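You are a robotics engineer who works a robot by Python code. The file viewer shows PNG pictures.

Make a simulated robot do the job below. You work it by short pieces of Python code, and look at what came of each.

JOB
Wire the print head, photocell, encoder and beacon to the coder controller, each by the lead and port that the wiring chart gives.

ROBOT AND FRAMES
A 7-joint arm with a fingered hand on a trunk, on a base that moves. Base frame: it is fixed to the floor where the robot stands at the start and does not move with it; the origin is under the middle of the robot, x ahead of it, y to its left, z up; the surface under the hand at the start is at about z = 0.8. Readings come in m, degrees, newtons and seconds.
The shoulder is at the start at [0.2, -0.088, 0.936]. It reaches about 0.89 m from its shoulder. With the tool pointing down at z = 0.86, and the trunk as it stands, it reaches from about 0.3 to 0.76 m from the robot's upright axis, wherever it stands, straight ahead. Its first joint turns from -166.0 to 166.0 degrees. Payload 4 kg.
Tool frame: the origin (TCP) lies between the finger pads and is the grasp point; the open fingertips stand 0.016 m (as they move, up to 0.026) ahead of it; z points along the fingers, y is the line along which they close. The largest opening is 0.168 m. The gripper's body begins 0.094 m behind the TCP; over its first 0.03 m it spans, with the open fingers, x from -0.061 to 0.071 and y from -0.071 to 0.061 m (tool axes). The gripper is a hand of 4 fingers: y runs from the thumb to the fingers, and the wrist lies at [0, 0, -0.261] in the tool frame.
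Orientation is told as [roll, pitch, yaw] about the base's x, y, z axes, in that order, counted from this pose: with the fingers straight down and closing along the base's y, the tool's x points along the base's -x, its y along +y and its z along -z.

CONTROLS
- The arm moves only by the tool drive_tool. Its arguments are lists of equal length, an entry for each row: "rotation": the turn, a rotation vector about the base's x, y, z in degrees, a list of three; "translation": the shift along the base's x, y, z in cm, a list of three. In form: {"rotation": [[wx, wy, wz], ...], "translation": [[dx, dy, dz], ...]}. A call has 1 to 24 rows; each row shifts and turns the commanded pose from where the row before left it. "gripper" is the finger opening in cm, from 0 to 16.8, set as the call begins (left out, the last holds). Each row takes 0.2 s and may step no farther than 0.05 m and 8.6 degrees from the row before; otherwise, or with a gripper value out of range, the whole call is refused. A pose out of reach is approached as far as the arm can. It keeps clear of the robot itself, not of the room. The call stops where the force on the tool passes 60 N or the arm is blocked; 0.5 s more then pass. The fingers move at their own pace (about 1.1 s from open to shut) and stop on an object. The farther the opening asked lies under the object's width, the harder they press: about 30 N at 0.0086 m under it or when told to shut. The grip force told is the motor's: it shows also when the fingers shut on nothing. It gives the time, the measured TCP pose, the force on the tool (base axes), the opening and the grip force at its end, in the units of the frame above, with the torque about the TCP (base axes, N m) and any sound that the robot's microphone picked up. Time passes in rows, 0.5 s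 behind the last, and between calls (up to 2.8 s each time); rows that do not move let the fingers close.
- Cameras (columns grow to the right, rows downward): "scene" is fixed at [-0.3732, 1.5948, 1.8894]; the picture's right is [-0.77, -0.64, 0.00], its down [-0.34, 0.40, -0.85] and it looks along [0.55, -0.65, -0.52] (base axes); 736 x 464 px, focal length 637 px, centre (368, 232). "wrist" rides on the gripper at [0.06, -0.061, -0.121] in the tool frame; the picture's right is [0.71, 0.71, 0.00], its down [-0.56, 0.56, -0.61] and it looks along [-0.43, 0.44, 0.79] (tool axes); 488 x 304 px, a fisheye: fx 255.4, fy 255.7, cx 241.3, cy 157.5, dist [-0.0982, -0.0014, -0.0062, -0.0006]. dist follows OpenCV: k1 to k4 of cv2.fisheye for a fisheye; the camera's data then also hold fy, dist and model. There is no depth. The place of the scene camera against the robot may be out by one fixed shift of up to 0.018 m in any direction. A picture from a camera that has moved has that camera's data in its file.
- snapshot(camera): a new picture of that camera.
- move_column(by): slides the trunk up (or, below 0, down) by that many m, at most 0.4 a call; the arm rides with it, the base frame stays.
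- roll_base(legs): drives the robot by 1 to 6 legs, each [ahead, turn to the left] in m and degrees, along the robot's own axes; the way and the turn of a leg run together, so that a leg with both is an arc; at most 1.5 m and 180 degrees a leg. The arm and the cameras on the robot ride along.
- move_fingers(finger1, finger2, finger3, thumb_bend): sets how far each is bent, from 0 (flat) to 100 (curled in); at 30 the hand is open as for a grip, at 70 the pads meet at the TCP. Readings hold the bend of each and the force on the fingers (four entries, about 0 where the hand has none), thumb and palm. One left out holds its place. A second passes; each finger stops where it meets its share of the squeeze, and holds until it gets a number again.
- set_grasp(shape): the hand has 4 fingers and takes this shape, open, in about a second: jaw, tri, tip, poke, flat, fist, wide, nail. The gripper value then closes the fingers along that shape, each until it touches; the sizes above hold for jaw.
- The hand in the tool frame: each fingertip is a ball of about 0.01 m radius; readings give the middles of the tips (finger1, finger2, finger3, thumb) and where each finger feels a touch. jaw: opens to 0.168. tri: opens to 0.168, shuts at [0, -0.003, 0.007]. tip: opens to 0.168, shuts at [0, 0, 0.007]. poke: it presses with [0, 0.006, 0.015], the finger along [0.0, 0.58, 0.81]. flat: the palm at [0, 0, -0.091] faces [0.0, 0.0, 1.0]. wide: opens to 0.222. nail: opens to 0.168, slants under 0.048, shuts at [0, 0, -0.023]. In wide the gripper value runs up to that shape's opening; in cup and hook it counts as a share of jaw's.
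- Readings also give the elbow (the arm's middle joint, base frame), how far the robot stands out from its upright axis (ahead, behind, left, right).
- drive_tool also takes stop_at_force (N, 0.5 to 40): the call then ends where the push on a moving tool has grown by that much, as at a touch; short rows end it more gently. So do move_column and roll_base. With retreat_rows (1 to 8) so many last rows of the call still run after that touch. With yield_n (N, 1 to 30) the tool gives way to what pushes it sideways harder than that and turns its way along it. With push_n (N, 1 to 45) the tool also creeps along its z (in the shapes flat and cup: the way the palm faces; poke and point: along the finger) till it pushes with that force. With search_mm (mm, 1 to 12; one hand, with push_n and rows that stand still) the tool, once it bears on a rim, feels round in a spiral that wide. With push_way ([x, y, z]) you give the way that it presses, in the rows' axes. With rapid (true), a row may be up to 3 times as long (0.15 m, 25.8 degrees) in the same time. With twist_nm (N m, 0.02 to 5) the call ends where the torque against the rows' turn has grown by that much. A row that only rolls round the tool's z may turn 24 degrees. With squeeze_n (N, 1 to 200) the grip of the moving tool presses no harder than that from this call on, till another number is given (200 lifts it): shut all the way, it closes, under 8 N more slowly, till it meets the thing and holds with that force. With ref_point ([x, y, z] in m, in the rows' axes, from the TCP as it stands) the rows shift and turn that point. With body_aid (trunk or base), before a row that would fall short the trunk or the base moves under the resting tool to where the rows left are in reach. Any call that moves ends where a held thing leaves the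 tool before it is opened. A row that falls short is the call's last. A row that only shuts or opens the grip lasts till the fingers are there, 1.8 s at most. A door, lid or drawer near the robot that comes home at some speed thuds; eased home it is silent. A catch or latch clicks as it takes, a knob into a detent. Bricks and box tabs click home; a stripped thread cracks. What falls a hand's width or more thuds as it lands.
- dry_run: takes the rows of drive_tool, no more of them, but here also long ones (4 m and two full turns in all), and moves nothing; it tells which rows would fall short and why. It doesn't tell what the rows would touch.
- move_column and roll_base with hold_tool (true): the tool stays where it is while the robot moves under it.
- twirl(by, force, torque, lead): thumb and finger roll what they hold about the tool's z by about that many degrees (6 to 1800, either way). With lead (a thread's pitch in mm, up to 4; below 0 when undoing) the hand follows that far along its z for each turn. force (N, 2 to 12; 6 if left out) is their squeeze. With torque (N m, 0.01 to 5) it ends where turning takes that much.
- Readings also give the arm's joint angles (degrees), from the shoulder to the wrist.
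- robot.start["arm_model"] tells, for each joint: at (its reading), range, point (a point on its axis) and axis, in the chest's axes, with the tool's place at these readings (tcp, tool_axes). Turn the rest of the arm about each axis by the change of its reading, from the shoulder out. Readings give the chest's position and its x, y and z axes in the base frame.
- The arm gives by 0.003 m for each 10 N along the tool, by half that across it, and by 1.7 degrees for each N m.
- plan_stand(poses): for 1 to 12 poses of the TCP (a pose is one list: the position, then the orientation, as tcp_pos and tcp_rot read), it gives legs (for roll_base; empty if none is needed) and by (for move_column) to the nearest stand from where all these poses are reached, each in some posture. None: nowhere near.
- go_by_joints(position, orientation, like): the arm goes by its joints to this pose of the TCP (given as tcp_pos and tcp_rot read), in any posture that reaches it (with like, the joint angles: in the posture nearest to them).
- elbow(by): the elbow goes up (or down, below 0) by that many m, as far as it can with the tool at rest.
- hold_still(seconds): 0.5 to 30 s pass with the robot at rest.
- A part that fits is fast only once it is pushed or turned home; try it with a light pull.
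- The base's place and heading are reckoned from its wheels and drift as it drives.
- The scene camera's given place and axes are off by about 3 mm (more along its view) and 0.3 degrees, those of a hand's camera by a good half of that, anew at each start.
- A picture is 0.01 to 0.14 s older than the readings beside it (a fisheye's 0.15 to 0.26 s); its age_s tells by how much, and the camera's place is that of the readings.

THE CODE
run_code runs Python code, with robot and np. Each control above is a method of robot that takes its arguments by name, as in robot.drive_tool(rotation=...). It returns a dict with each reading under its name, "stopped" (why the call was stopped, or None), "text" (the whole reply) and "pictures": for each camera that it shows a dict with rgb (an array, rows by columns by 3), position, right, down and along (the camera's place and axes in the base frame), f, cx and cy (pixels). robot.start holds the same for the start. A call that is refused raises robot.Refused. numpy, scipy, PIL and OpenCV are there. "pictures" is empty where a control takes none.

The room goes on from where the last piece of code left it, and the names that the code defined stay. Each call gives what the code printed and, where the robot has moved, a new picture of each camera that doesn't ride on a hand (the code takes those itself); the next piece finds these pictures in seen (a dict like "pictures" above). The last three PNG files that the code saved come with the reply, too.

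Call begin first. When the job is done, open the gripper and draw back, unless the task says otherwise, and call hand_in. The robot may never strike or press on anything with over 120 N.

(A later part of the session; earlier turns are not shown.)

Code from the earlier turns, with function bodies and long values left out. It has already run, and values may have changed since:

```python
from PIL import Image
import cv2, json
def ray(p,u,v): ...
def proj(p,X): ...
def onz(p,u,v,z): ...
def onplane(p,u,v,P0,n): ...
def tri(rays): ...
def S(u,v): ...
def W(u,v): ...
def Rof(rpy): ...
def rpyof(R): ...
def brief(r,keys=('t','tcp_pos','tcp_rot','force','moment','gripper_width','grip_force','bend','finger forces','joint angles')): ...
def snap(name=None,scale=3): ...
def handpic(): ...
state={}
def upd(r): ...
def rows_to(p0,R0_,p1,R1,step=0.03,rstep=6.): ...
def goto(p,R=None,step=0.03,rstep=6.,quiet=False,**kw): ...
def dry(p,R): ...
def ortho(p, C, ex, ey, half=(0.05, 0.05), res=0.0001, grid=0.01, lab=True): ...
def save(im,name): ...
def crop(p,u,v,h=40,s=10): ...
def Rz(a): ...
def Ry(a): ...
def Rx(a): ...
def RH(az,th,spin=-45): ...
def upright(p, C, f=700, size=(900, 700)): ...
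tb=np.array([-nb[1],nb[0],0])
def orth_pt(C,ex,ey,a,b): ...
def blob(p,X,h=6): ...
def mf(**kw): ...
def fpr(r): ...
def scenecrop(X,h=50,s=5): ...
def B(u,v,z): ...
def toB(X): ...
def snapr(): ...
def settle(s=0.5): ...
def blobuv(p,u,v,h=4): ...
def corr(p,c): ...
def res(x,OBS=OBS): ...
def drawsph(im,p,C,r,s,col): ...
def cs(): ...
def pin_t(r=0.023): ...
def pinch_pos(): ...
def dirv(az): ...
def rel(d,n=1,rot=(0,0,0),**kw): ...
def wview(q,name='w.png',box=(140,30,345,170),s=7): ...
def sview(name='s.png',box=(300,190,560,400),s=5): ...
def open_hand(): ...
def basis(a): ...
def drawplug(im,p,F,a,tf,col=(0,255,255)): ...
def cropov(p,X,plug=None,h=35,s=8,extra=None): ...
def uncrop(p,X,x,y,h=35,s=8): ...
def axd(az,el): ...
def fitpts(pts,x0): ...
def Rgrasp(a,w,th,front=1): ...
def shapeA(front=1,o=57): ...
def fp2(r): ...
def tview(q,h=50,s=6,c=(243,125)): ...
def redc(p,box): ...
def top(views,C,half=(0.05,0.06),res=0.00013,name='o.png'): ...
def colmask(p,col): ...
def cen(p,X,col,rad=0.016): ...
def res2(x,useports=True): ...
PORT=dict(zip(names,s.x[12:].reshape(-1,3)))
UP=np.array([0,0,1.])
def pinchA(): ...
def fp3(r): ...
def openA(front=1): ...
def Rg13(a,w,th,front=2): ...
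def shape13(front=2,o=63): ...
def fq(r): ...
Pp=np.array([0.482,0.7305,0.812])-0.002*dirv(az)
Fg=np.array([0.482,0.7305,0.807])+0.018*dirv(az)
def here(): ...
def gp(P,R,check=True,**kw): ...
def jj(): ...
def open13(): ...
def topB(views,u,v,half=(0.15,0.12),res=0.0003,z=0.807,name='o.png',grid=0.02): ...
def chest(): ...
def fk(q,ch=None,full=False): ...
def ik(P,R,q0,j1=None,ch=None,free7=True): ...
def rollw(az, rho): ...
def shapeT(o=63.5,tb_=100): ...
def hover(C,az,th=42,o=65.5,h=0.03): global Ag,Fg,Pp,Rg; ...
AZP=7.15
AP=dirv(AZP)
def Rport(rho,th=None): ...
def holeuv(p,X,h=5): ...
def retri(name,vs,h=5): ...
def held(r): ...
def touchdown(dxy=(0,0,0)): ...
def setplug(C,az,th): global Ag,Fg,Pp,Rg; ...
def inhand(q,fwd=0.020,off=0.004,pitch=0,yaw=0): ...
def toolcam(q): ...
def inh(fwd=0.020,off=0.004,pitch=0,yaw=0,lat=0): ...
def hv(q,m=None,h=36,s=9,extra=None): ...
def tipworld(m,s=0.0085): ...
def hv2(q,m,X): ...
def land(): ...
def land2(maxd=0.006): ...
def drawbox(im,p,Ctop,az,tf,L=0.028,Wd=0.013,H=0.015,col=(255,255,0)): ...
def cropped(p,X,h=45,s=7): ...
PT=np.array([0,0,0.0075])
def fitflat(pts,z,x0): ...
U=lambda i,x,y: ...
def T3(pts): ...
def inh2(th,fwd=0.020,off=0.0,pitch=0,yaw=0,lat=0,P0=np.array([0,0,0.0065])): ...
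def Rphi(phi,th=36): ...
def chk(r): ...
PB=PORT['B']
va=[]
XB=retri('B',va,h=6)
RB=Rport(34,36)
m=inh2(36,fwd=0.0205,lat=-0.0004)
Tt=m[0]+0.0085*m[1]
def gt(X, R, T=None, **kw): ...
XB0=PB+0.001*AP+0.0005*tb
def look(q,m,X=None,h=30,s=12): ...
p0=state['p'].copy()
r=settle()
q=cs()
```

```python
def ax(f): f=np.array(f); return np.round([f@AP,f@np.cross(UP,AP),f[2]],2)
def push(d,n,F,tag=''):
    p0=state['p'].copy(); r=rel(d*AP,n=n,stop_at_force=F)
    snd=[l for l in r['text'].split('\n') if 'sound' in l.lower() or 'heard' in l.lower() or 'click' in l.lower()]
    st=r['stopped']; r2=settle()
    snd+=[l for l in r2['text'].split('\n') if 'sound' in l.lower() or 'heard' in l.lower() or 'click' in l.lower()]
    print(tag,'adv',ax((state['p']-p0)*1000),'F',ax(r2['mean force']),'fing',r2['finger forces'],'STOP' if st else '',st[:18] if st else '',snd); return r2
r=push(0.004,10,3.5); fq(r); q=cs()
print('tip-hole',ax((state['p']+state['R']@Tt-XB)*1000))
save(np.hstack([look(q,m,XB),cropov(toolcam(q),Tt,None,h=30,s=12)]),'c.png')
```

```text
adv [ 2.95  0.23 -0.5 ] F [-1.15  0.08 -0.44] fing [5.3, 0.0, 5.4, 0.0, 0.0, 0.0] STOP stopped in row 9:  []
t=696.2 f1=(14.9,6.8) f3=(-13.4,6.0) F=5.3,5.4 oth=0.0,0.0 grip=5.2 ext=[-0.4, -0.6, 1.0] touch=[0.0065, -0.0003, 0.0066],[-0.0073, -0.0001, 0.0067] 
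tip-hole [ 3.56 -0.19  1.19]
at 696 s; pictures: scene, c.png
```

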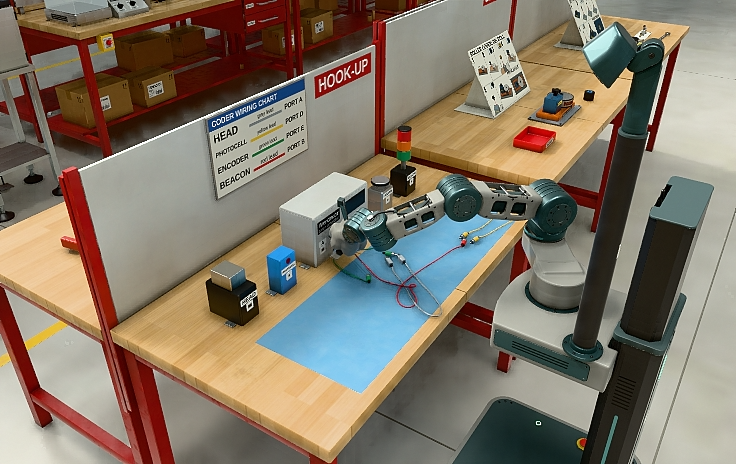

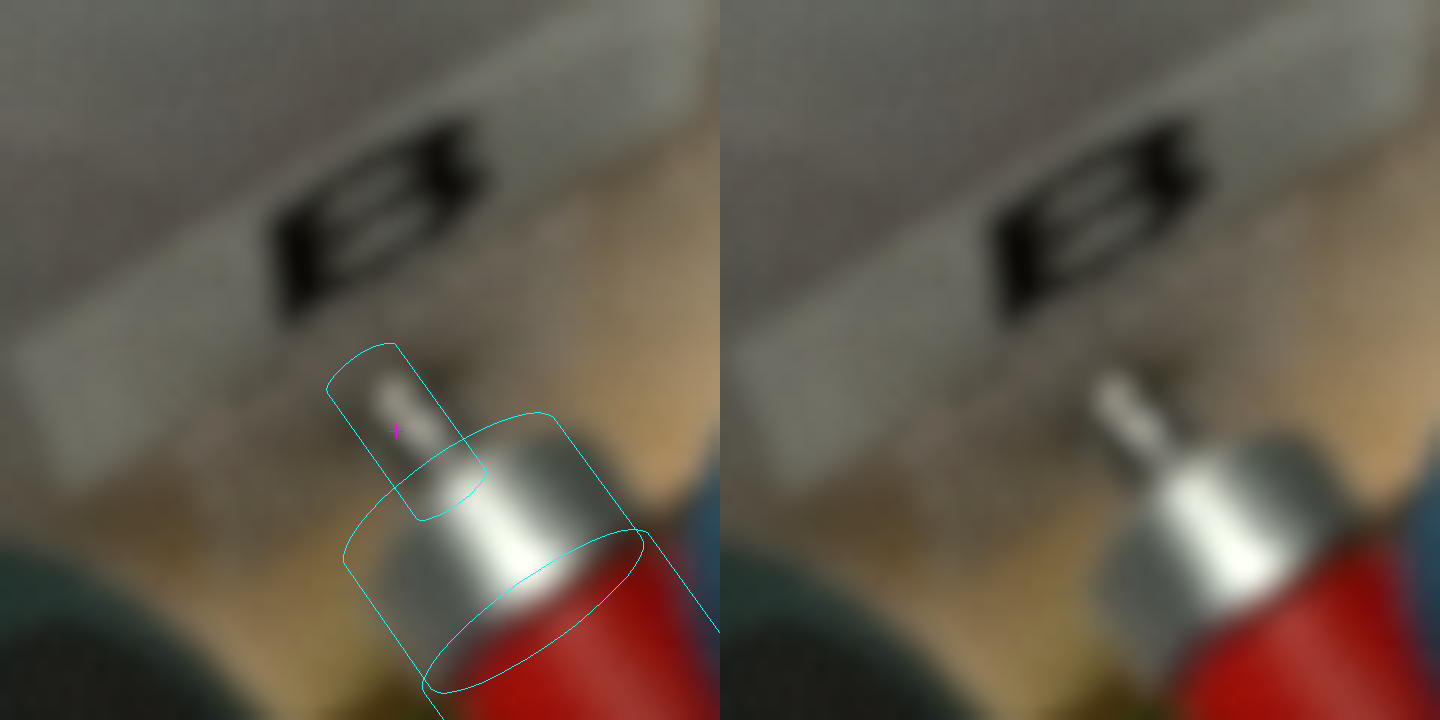

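```python
r=push(0.004,8,6); fq(r); q=cs()
print('tip-hole',ax((state['p']+state['R']@Tt-XB)*1000))
save(np.hstack([look(q,m,XB,h=45,s=8),cropov(toolcam(q),Tt,None,h=45,s=8)]),'c.png')
```

```text
adv [ 4.19 -1.13 -0.7 ] F [-0.69 -0.1  -0.47] fing [2.8, 0.0, 2.8, 0.0, 0.0, 0.0]   []
t=698.8 f1=(14.4,6.3) f3=(-15.3,6.8) F=2.8,2.8 oth=0.0,0.0 grip=2.8 ext=[-0.5, 0.1, -0.8] touch=[0.0066, -0.0008, 0.0049],[-0.0083, -0.0004, 0.006] 
tip-hole [ 7.76 -1.32  0.49]
at 699 s; pictures: scene, c.png
```

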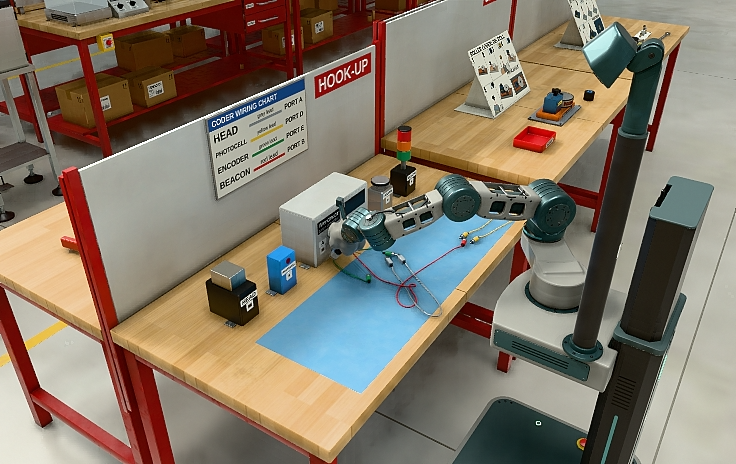

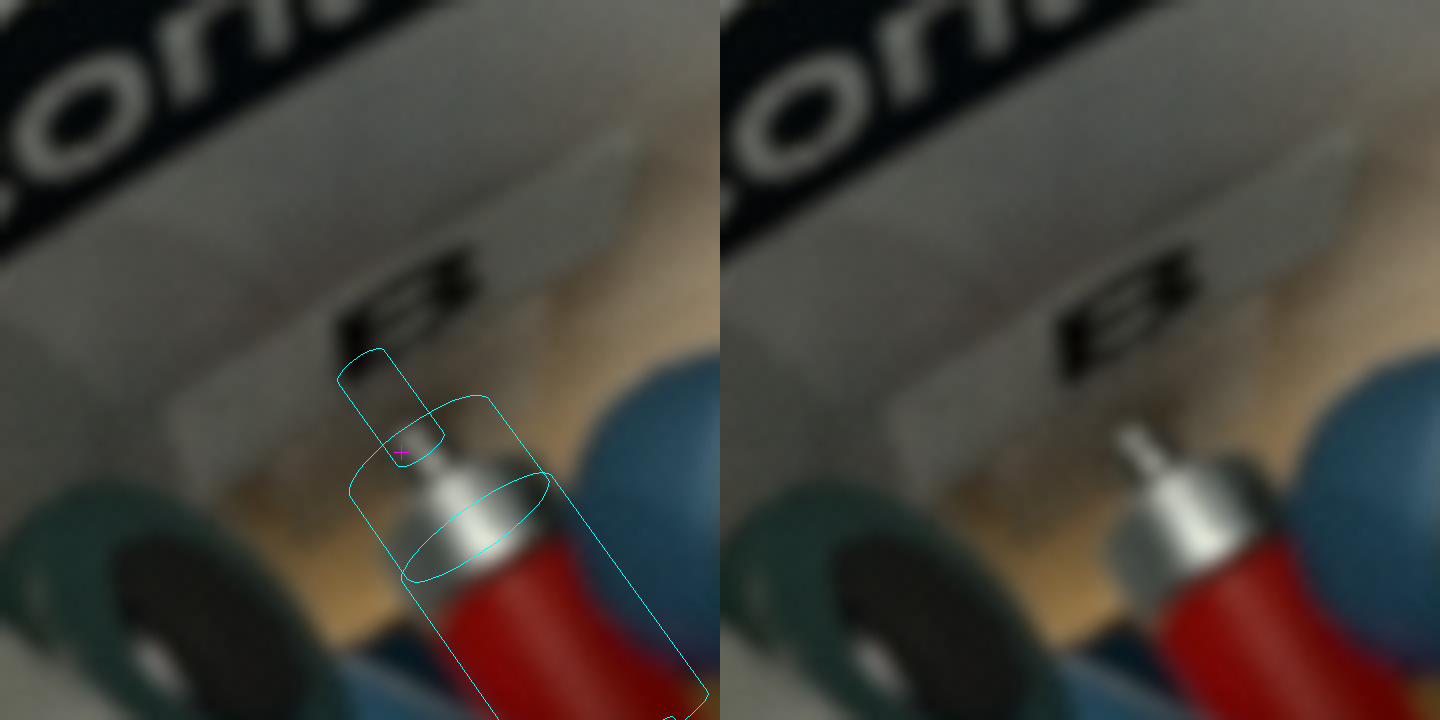

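```python
q0_=q
r=push(-0.002,5,2.0); fq(r); q=cs()
print('tip-hole',ax((state['p']+state['R']@Tt-XB)*1000))
save(np.hstack([cropov(toolcam(x),Tt-0.012*m[1],None,h=45,s=8) for x in (q0_,q)]),'c.png')
```

```text
adv [-1.24  1.36  0.8 ] F [-0.16 -0.47 -0.14] fing [2.7, 0.0, 2.6, 0.0, 0.1, 0.1] STOP stopped in row 5:  []
t=700.8 f1=(14.4,6.3) f3=(-15.3,6.8) F=2.7,2.6 oth=0.0,0.1 grip=2.9 ext=[0.5, 0.3, 0.6] touch=[0.0062, -0.0004, 0.0064],[-0.0075, -0.0011, 0.0057] 
tip-hole [6.52 0.04 1.29]
at 701 s; pictures: scene, c.png
```

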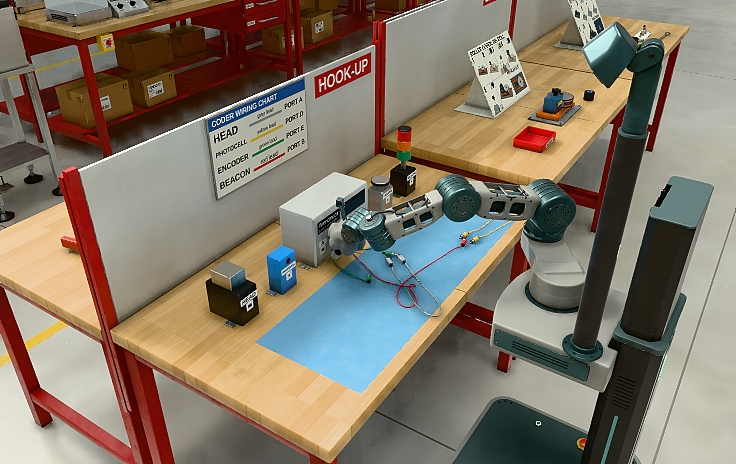

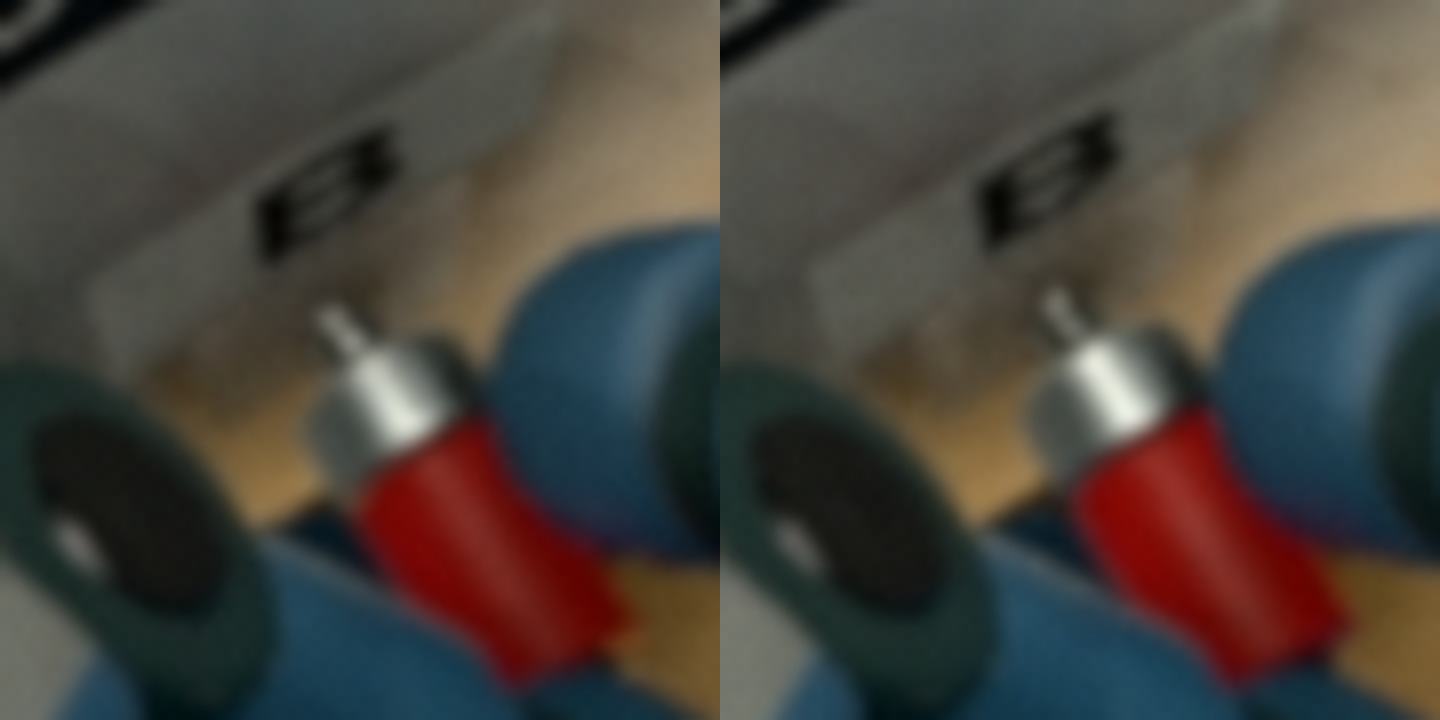

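```python
q0_=q; ims=[]
for i in range(3):
    r=rel(-0.001*AP,n=1); print(ax(r['force']),end=' '); fq(r); ims.append(cs())
r=settle(); print(ax(r['mean force'])); q=cs()
print('tip-hole',ax((state['p']+state['R']@Tt-XB)*1000))
save(np.hstack([cropov(toolcam(x),Tt-0.012*m[1],None,h=45,s=5) for x in (q0_,ims[1],q)]),'c.png')
```

```text
[2.05 0.25 0.2 ] t=701.3 f1=(14.4,6.3) f3=(-15.3,6.8) F=2.5,2.6 oth=0.0,0.0 grip=2.5 ext=[2.0, 0.5, 0.2] touch=[0.0064, -0.0006, 0.0064],[-0.0073, -0.0014, 0.0049] 
[ 3.19 -0.3   0.  ] t=701.8 f1=(14.4,6.3) f3=(-15.3,6.8) F=2.2,2.5 oth=0.0,0.0 grip=2.1 ext=[3.2, 0.1, 0.0] touch=[0.0059, -0.001, 0.0064],[-0.0073, -0.0015, 0.0063] 
[ 3.19 -1.11  1.  ] t=702.4 f1=(14.4,6.3) f3=(-15.3,6.8) F=2.1,2.4 oth=0.0,0.0 grip=2.1 ext=[3.3, -0.7, 1.0] touch=[0.0068, -0.0004, 0.0065],[-0.0069, -0.0016, 0.0068] 
[ 2.87  0.14 -0.24]
tip-hole [4.21 0.06 0.35]
at 703 s; pictures: scene, c.png
```

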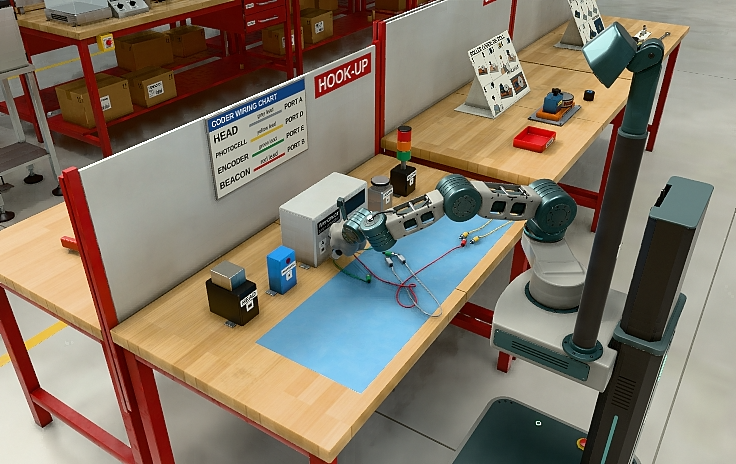

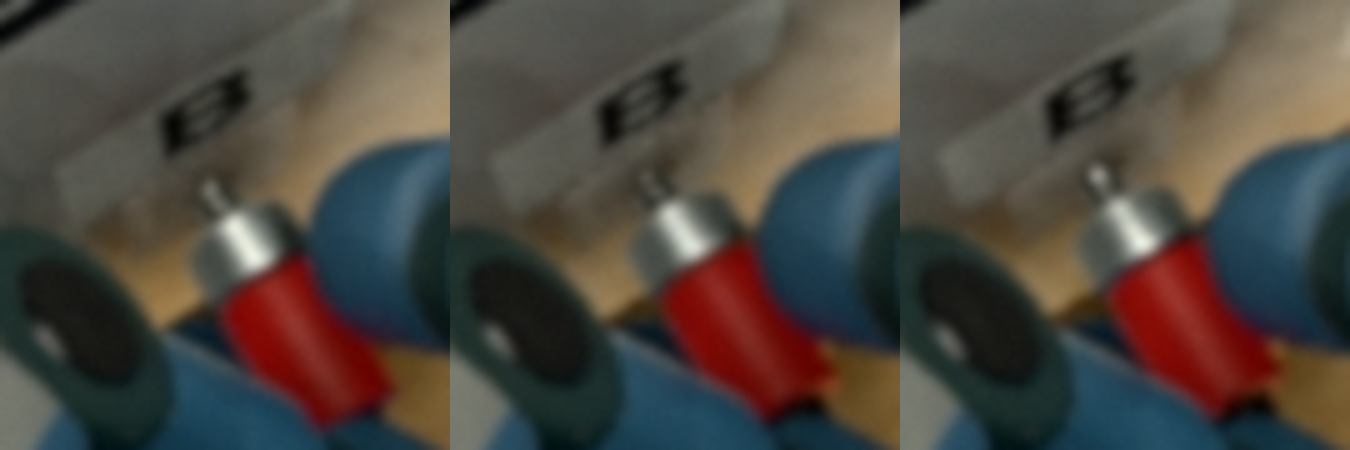

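```python
rel(0.001*AP,n=1)
r=mf(finger1=63,finger3=63); fq(r); r=settle(1.0); q1=cs()
rel(-0.016*AP,n=4); r=settle(); q2=cs(); fq(r)
print('pinch-hole',ax((here()-XB)*1000))
Fm=XB-0.0055*AP
save(np.hstack([cropov(x,XB-0.018*AP,(Fm,AP),h=45,s=8,extra=[XB]) for x in (q1,q2)]),'c.png')
```

```text
t=704.2 f1=(25.0,6.0) f3=(-24.5,7.6) F=0.0,0.1 oth=0.0,0.0 grip=0.1 ext=[0.3, -0.4, -0.2] touch=None,None 
t=706.9 f1=(25.0,6.0) f3=(-24.5,7.6) F=0.0,0.1 oth=0.1,0.0 grip=0.0 ext=[-0.3, 0.0, 0.1] touch=None,None 
pinch-hole [-40.65  -0.9   -0.55]
at 707 s; pictures: scene, c.png
```

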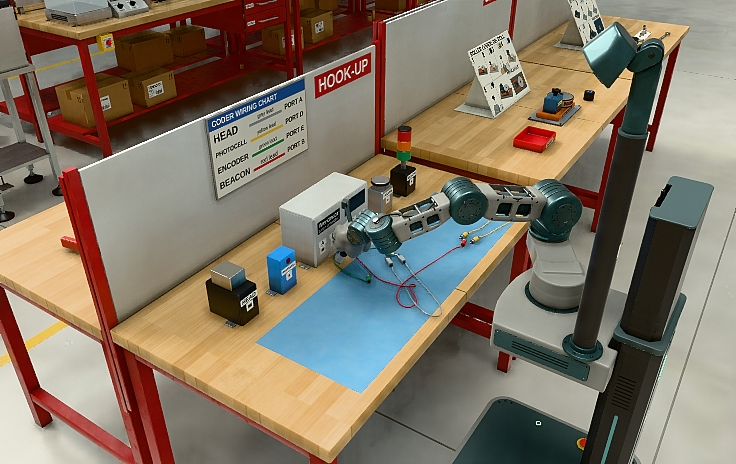

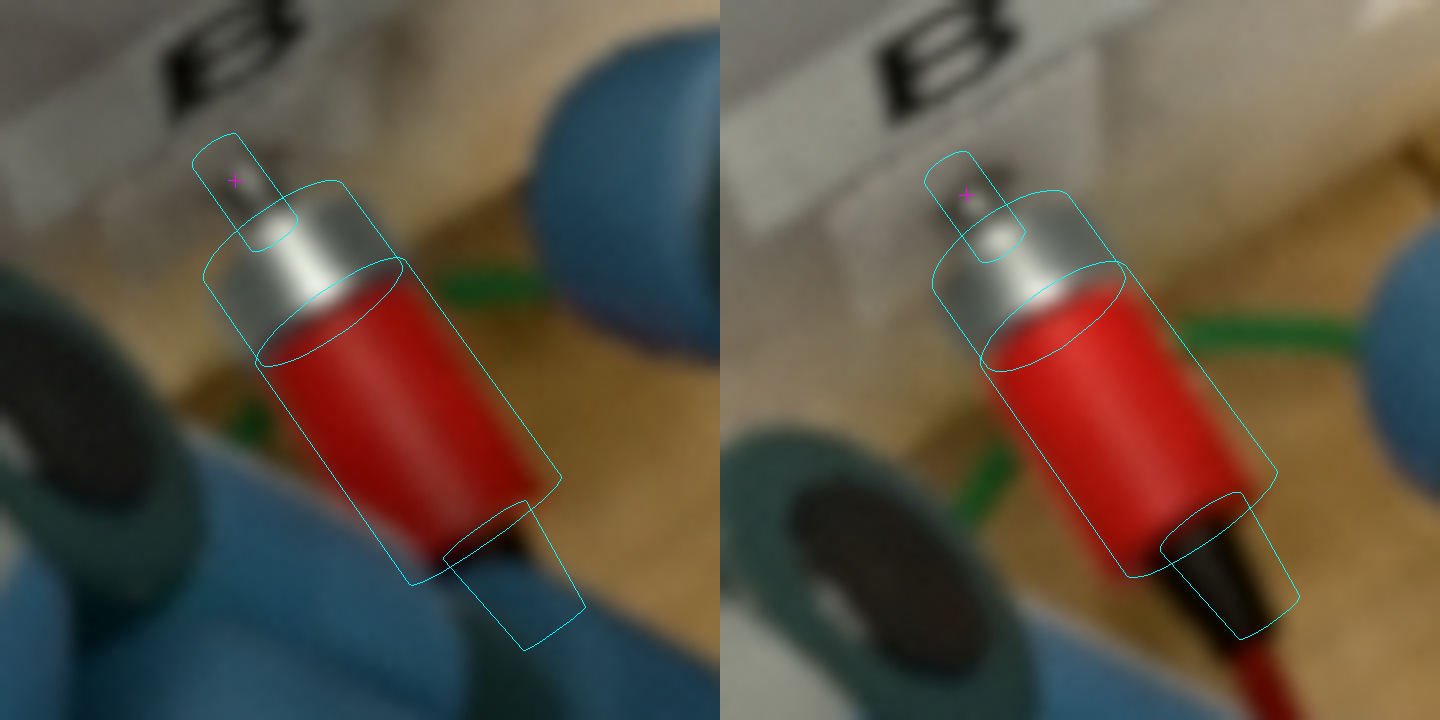

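```python
wB=rollw(AZP,34)
vs=[q2]
gp(XB-0.06*AP+0.035*wB,RB,step=0.01)
gp(XB-0.085*AP+0.06*tb+[0,0,0.015],Rport(55,36),step=0.02); settle(); vs.append(cs()); jj()
gp(XB-0.075*AP-0.045*tb+[0,0,0.035],Rz(-25)@Rport(0,36) if False else Rz(25)@Rport(10,36),step=0.02); settle(); vs.append(cs()); jj()
Cg=XB-0.02*AP
save(np.hstack([cropov(v,Cg,None,h=40,s=6,extra=[XB,XB-0.034*AP,XB-0.043*AP]) for v in vs]),'c.png')
for v in vs: print(ax(v['position']-XB))
```

```text
J [23.4, -87.4, 76.2, 58.1, 84.0, 33.9, 163.5] elbow [0.3365, 0.4914, 1.116] pinchB [0.6968 0.4033 0.8632]
J [92.2, -112.3, 44.0, 83.5, 5.1, 15.4, 168.4] elbow [0.286, 0.2202, 1.2428] pinchB [0.7051 0.2972 0.8833]
[-0.07  0.03  0.15]
[-0.11  0.14  0.14]
[-0.09 -0.09  0.18]
at 713 s; pictures: scene, c.png
```

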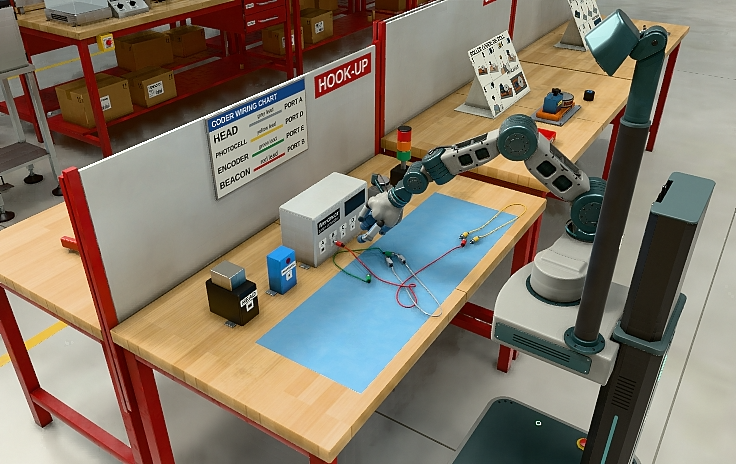

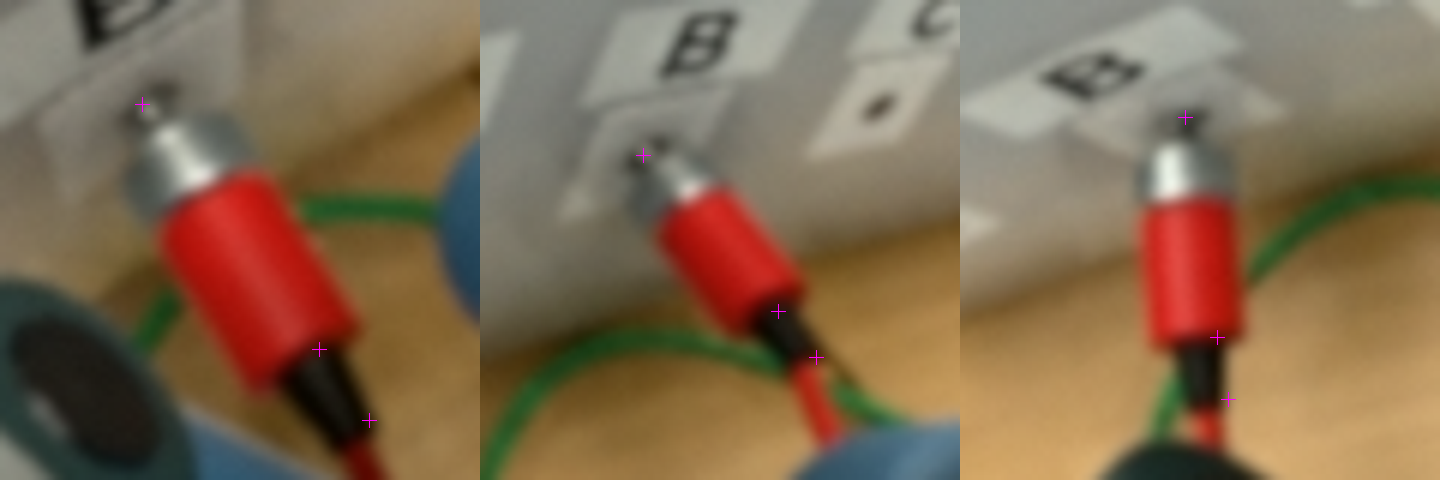

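```python
U=lambda i,x,y:uncrop(vs[i],Cg,x-480*i,y,h=40,s=6)
hole=T3([(150,107),(648,153),(1187,125)])
boot=T3([(355,443),(805,362),(1205,407)])
rear=T3([(303,362),(768,310),(1199,342)])
print('hole',ax((hole-XB)*1000),'rear',ax((rear-XB)*1000),'boot',ax((boot-XB)*1000))
```

```text
[0.7795 0.3427 0.849 ] [0.1 0.6 0.6]
[0.7368 0.3455 0.8494] [0.6 0.2 0.4]
[0.7464 0.345  0.8495] [0.2 0.3 0. ]
hole [-1.1  -0.25  0.63] rear [-34.24   2.38   1.09] boot [-43.77   2.95   0.98]
at 713 s; pictures: none, as the robot has not moved
```

```python
XB=hole.copy(); LP=np.cross(UP,AP)
Pb=XB-0.0435*AP+0.0018*LP+[0,0,0.0003]+RB[:,2]*0.0007
gp(XB-0.06*AP+0.04*wB,RB,step=0.02); gp(Pb+0.015*wB,RB,step=0.008); gp(Pb,RB,step=0.003); r=settle(); print(ax((here()-Pb)*1000)); q1=cs()
r=mf(finger1=69.3,finger3=69.3); fq(r); r=settle(); fq(r); q2=cs()
save(np.hstack([cropov(toolcam(x),Tt-0.012*m[1],None,h=45,s=8,extra=[np.array([0,0,0.007])]) for x in (q1,q2)]),'c.png')
```

```text
[ 0.22  0.5  -0.42]
t=718.8 f1=(12.0,7.1) f3=(-12.1,7.3) F=0.2,0.0 oth=0.1,0.0 grip=0.1 ext=[-0.2, -0.6, -0.1] touch=None,None 
t=719.5 f1=(12.0,7.1) f3=(-12.1,7.3) F=0.3,0.0 oth=0.0,0.1 grip=0.0 ext=[0.8, 1.4, -0.2] touch=None,None
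at 719 s; pictures: scene, c.png
```

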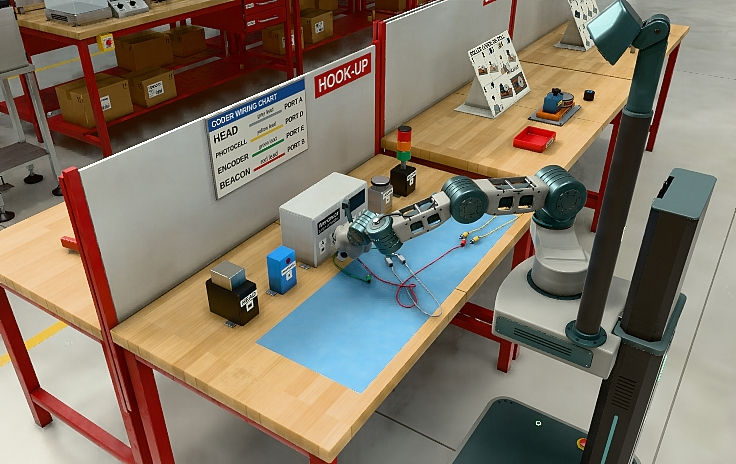

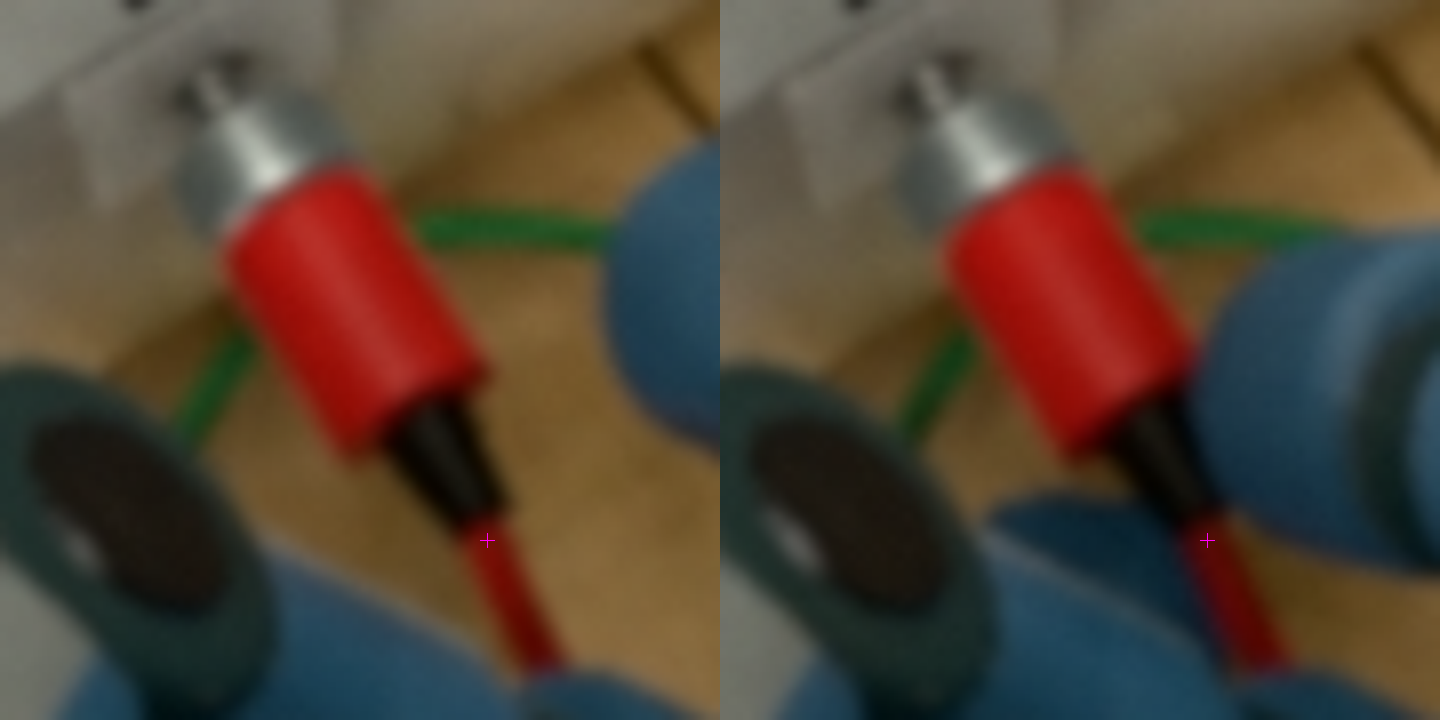

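```python
def snd(r): return [l for l in r['text'].split('\n') if l.split(':')[0] not in ('t','tcp_pos','tcp_rot','force','mean force','moment','gripper_width','grip_force','shape','bend','finger forces','fingertips','joint angles','elbow','trunk travel left (down, up)','robot x, y, heading','stands out','chest position','chest axes','touch')]
ims=[]
for i in range(9):
    r=rel(0.001*AP,n=1); F=ax(r['force']); print(i,ax((here()-XB)*1000),F,snd(r),end=' '); fq(r); ims.append(cs())
    if F[0]<-11: break
save(np.hstack([cropov(toolcam(x),Tt-0.006*m[1],None,h=40,s=6) for x in (ims[0],ims[len(ims)//2],ims[-1])]),'c.png')
```

```text
0 [-42.43   1.43  -0.59] [-1.04  0.53  0.3 ] ["joints allow a turn about the tool's z of: [20.0, -360.0]"] t=719.9 f1=(12.0,7.1) f3=(-12.1,7.3) F=0.1,0.1 oth=0.0,0.0 grip=0.3 ext=[-1.1, 0.4, 0.3] touch=None,None 
1 [-40.62   1.4   -0.49] [-1.44 -0.22  0.1 ] ["joints allow a turn about the tool's z of: [20.0, -360.0]"] t=720.7 f1=(12.0,7.1) f3=(-12.1,7.3) F=0.9,0.4 oth=0.1,0.1 grip=0.7 ext=[-1.4, -0.4, 0.1] touch=[0.0048, -0.0033, 0.0081],None 
2 [-40.99   1.65  -0.49] [-1.58  0.3  -0.3 ] ["joints allow a turn about the tool's z of: [20.0, -360.0]"] t=721.5 f1=(10.8,6.7) f3=(-12.1,7.3) F=1.9,0.7 oth=0.1,0.1 grip=1.2 ext=[-1.6, 0.1, -0.3] touch=[0.0062, -0.0055, 0.0099],[-0.003, -0.0018, 0.0058] 
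3 [-40.29   0.85  -1.19] [-0.72 -0.11 -0.6 ] ["joints allow a turn about the tool's z of: [20.0, -360.0]"] t=722.2 f1=(14.0,5.2) f3=(-8.7,7.1) F=0.6,1.0 oth=0.0,0.0 grip=0.6 ext=[-0.7, -0.2, -0.6] touch=[0.0073, -0.0053, 0.0086],[-0.0032, -0.0052, 0.009] 
4 [-40.16   1.12  -0.78] [-0.2   0.83  0.4 ] ["joints allow a turn about the tool's z of: [20.0, -360.0]", 'stopped in row 1: the held thing left the tool; the commanded pose is now the measured one'] t=723.2 f1=(15.9,7.9) f3=(-9.2,5.6) F=0.3,0.7 oth=0.0,0.0 grip=0.7 ext=[-0.3, 0.8, 0.4] touch=[0.0101, -0.0057, 0.0108],[-0.003, -0.0064, 0.0092] stopped in row 1: the held thing left the tool; the commanded pose is now the measured one
5 [-39.4    0.81   0.32] [-2.83 -0.85 -0.5 ] ["joints allow a turn about the tool's z of: [20.0, -360.0]"] t=724.1 f1=(8.1,7.1) f3=(-16.7,7.7) F=3.0,1.2 oth=0.0,0.0 grip=2.1 ext=[-2.7, -1.2, -0.5] touch=[0.0016, -0.0051, 0.009],[-0.0097, -0.0045, 0.0083] 
6 [-37.99   3.17  -0.29] [-2.79  1.06  0.1 ] ["joints allow a turn about the tool's z of: [20.0, -360.0]"] t=724.7 f1=(16.6,7.2) f3=(-5.7,5.3) F=1.1,2.7 oth=0.0,0.0 grip=2.2 ext=[-2.9, 0.7, 0.1] touch=[0.0113, -0.0057, 0.0075],[-0.0011, -0.0064, 0.0078] 
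7 [-37.38   1.58   0.72] [-4.29  1.14  0.1 ] ["joints allow a turn about the tool's z of: [20.0, -360.0]"] t=725.2 f1=(16.1,6.0) f3=(-7.5,3.9) F=1.8,3.4 oth=0.1,0.0 grip=3.0 ext=[-4.4, 0.6, 0.1] touch=[0.0097, -0.0054, 0.0083],[-0.0021, -0.0053, 0.0059] 
8 [-33.8    0.42  -1.28] [ 0.27 -0.24  0.1 ] ["joints allow a turn about the tool's z of: [30.0, -360.0]", 'stopped in row 1: the held thing left the tool; the commanded pose is now the measured one'] t=726.2 f1=(14.2,6.8) f3=(-13.1,7.0) F=0.3,1.0 oth=0.0,0.0 grip=0.4 ext=[0.3, -0.2, 0.1] touch=[0.0075, -0.0049, 0.0043],[-0.0061, -0.0044, 0.0052] stopped in row 1: the held thing left the tool; the commanded pose is now the measured one
at 727 s; pictures: scene, c.png
```

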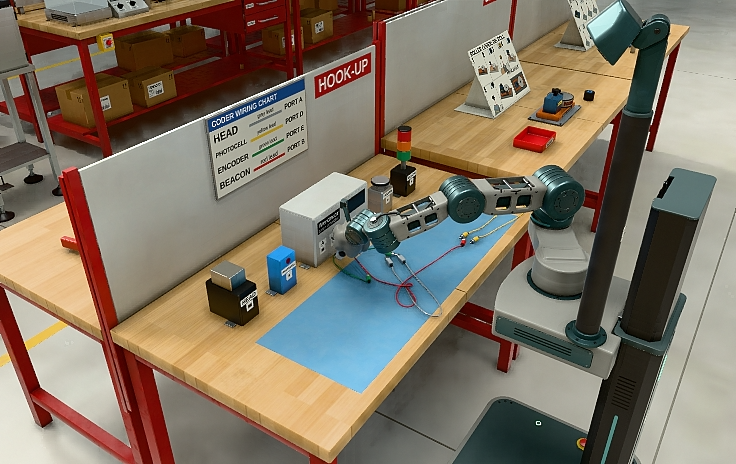

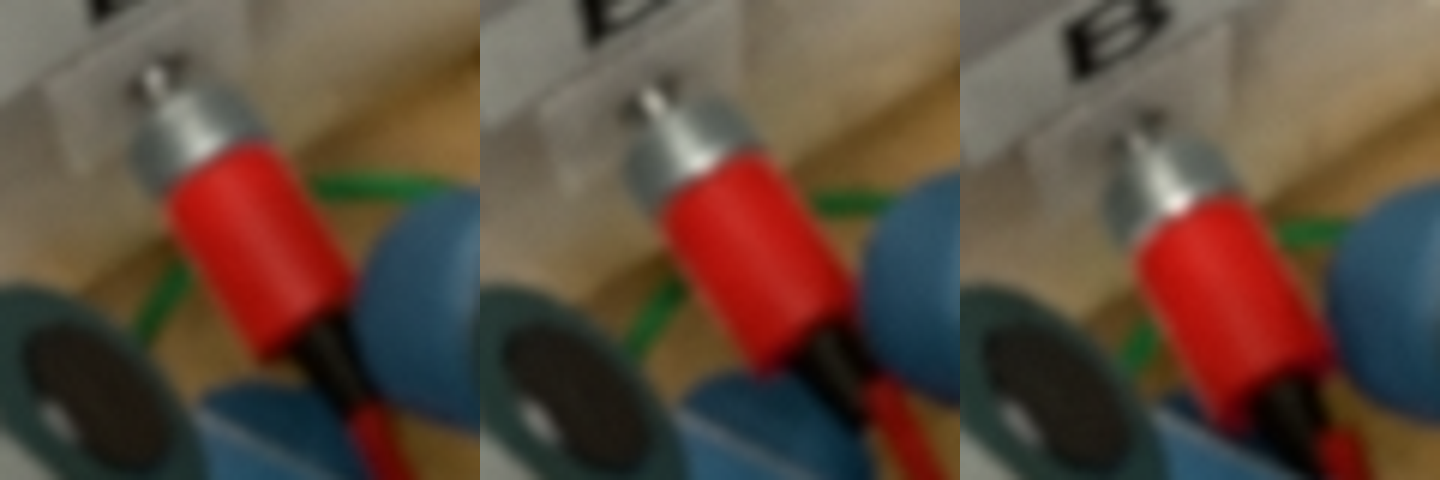

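```python
r=mf(finger1=62,finger3=62); settle()
def view3(X,R0_=None,sign=1):
    out=[]
    w_=rollw(AZP,34*sign)
    gp(here()-0.012*AP+0.035*w_,state['R'],step=0.01)
    for P,R in [(X-0.085*AP+0.06*tb+[0,0,0.015],Rport(55,36)),(X-0.075*AP-0.045*tb+[0,0,0.035],Rz(25)@Rport(10,36))]:
        gp(P,R,step=0.02); settle(); out.append(cs())
    return out
vs=[cs()]+view3(XB)
save(np.hstack([cropov(v,Cg,None,h=40,s=6,extra=[XB,XB-0.0285*AP,XB-0.038*AP]) for v in vs]),'c.png')
```

```text
at 736 s; pictures: scene, c.png
```

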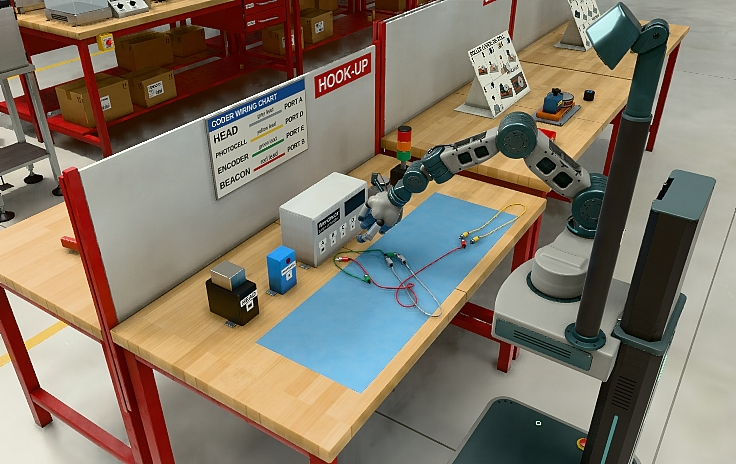

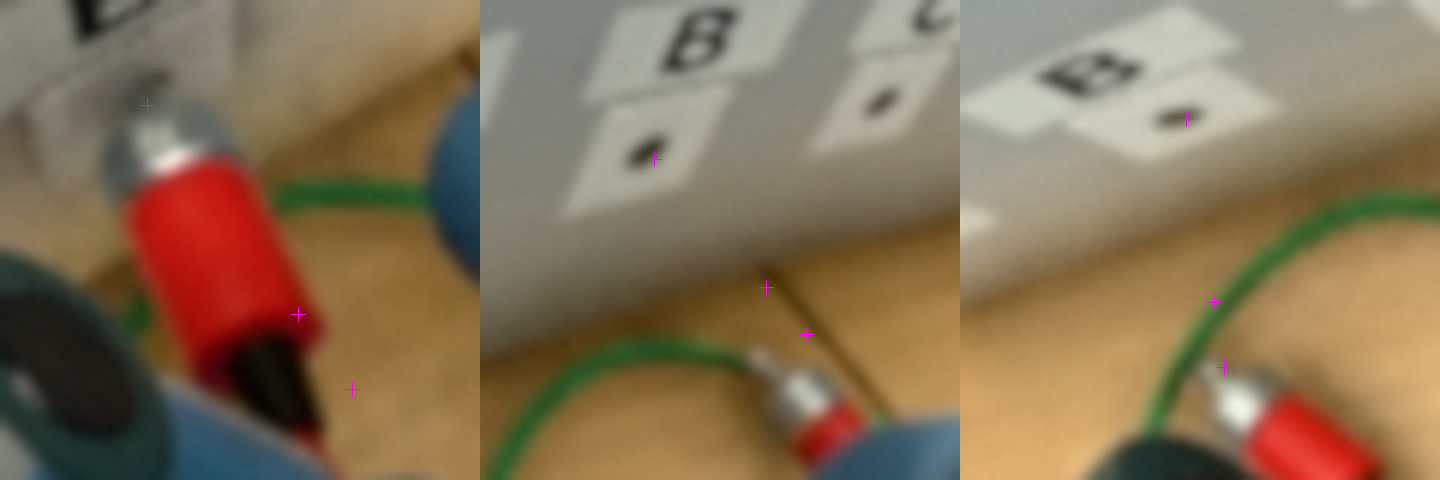

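```python
mf(finger1=45,finger3=45)
Rv=Rg13(dirv(50),UP,15,0)
gp(B(0.66,0.33,0.92),Rv,step=0.03,rstep=8); settle(); v1=cs(); jj()
gp(B(0.64,0.27,0.90),Rg13(dirv(50),UP,25,0),step=0.03,rstep=8); settle(); v2=cs(); jj()
topB([v1,v2],0.69,0.33,half=(0.12,0.11),res=0.00032)
ps=sview('s.png',(280,190,520,360),5)
```

```text
J [75.0, -94.0, 40.7, 71.9, -10.2, 53.5, 164.3] elbow [0.3284, 0.2231, 1.2567] pinchB [0.66  0.331 0.921]
J [92.3, -99.6, 37.9, 83.6, -18.3, 36.5, 157.7] elbow [0.2837, 0.1699, 1.2592] pinchB [0.6384 0.2709 0.9001]
at 742 s; pictures: scene, o.png, s.png
```

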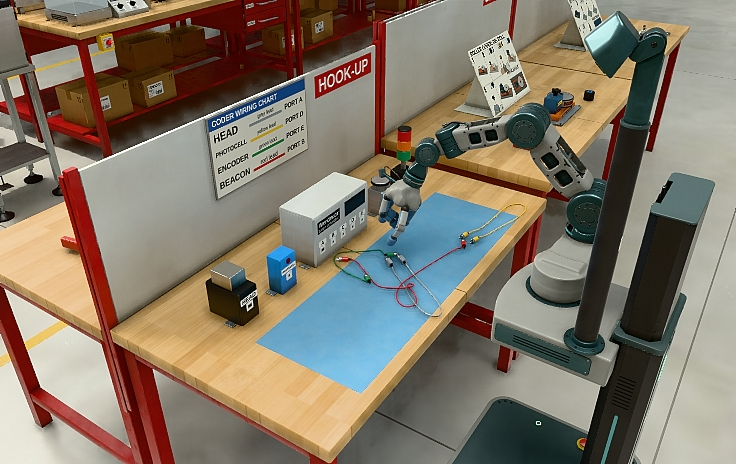

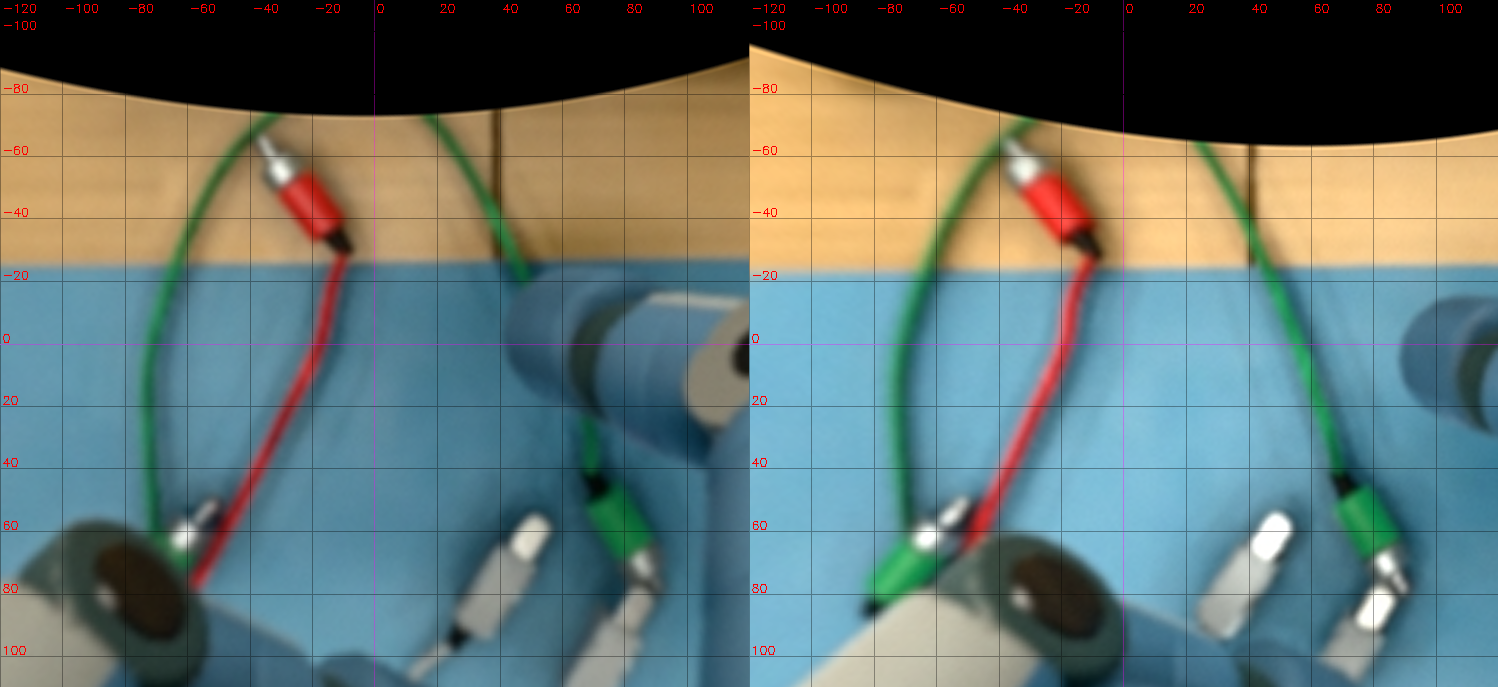

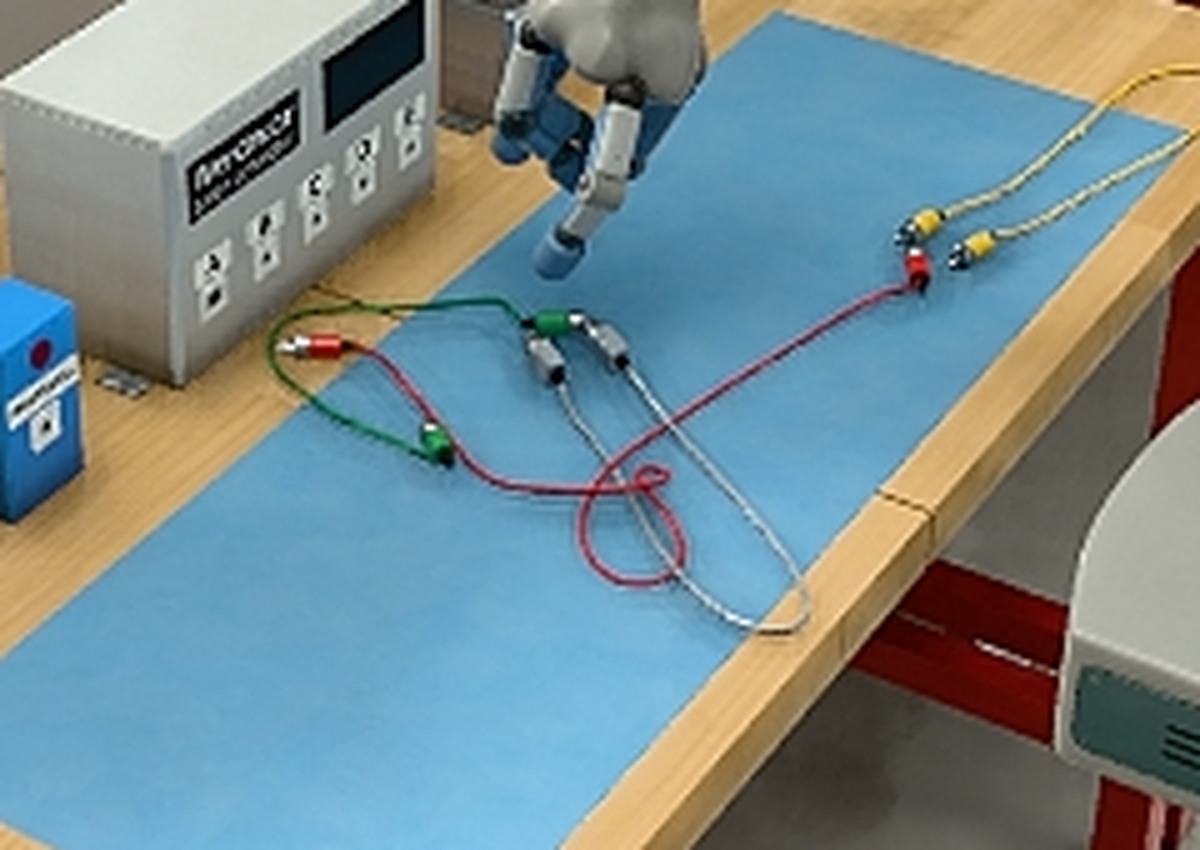

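```python
TH=38
q=hover(B(0.7361,0.3507,0.807),44.6,th=38,o=65,h=0.02)
save(np.hstack([cropov(q,Fg-0.014*Ag,(Fg,Ag),h=45,s=8,extra=[Pp-[0,0,0.0035]]),cv2.resize(ortho(q,Fg-0.014*Ag,-np.cross(UP,Ag),-Ag,half=(0.04,0.04),res=0.00011),(720,720))]),'c.png')
```

```text
J [85.2, -99.4, 57.8, 70.3, -14.5, 15.8, 164.7] elbow [0.346, 0.2108, 1.189] pinchB [0.7329 0.35   0.8318]
at 746 s; pictures: scene, c.png
```

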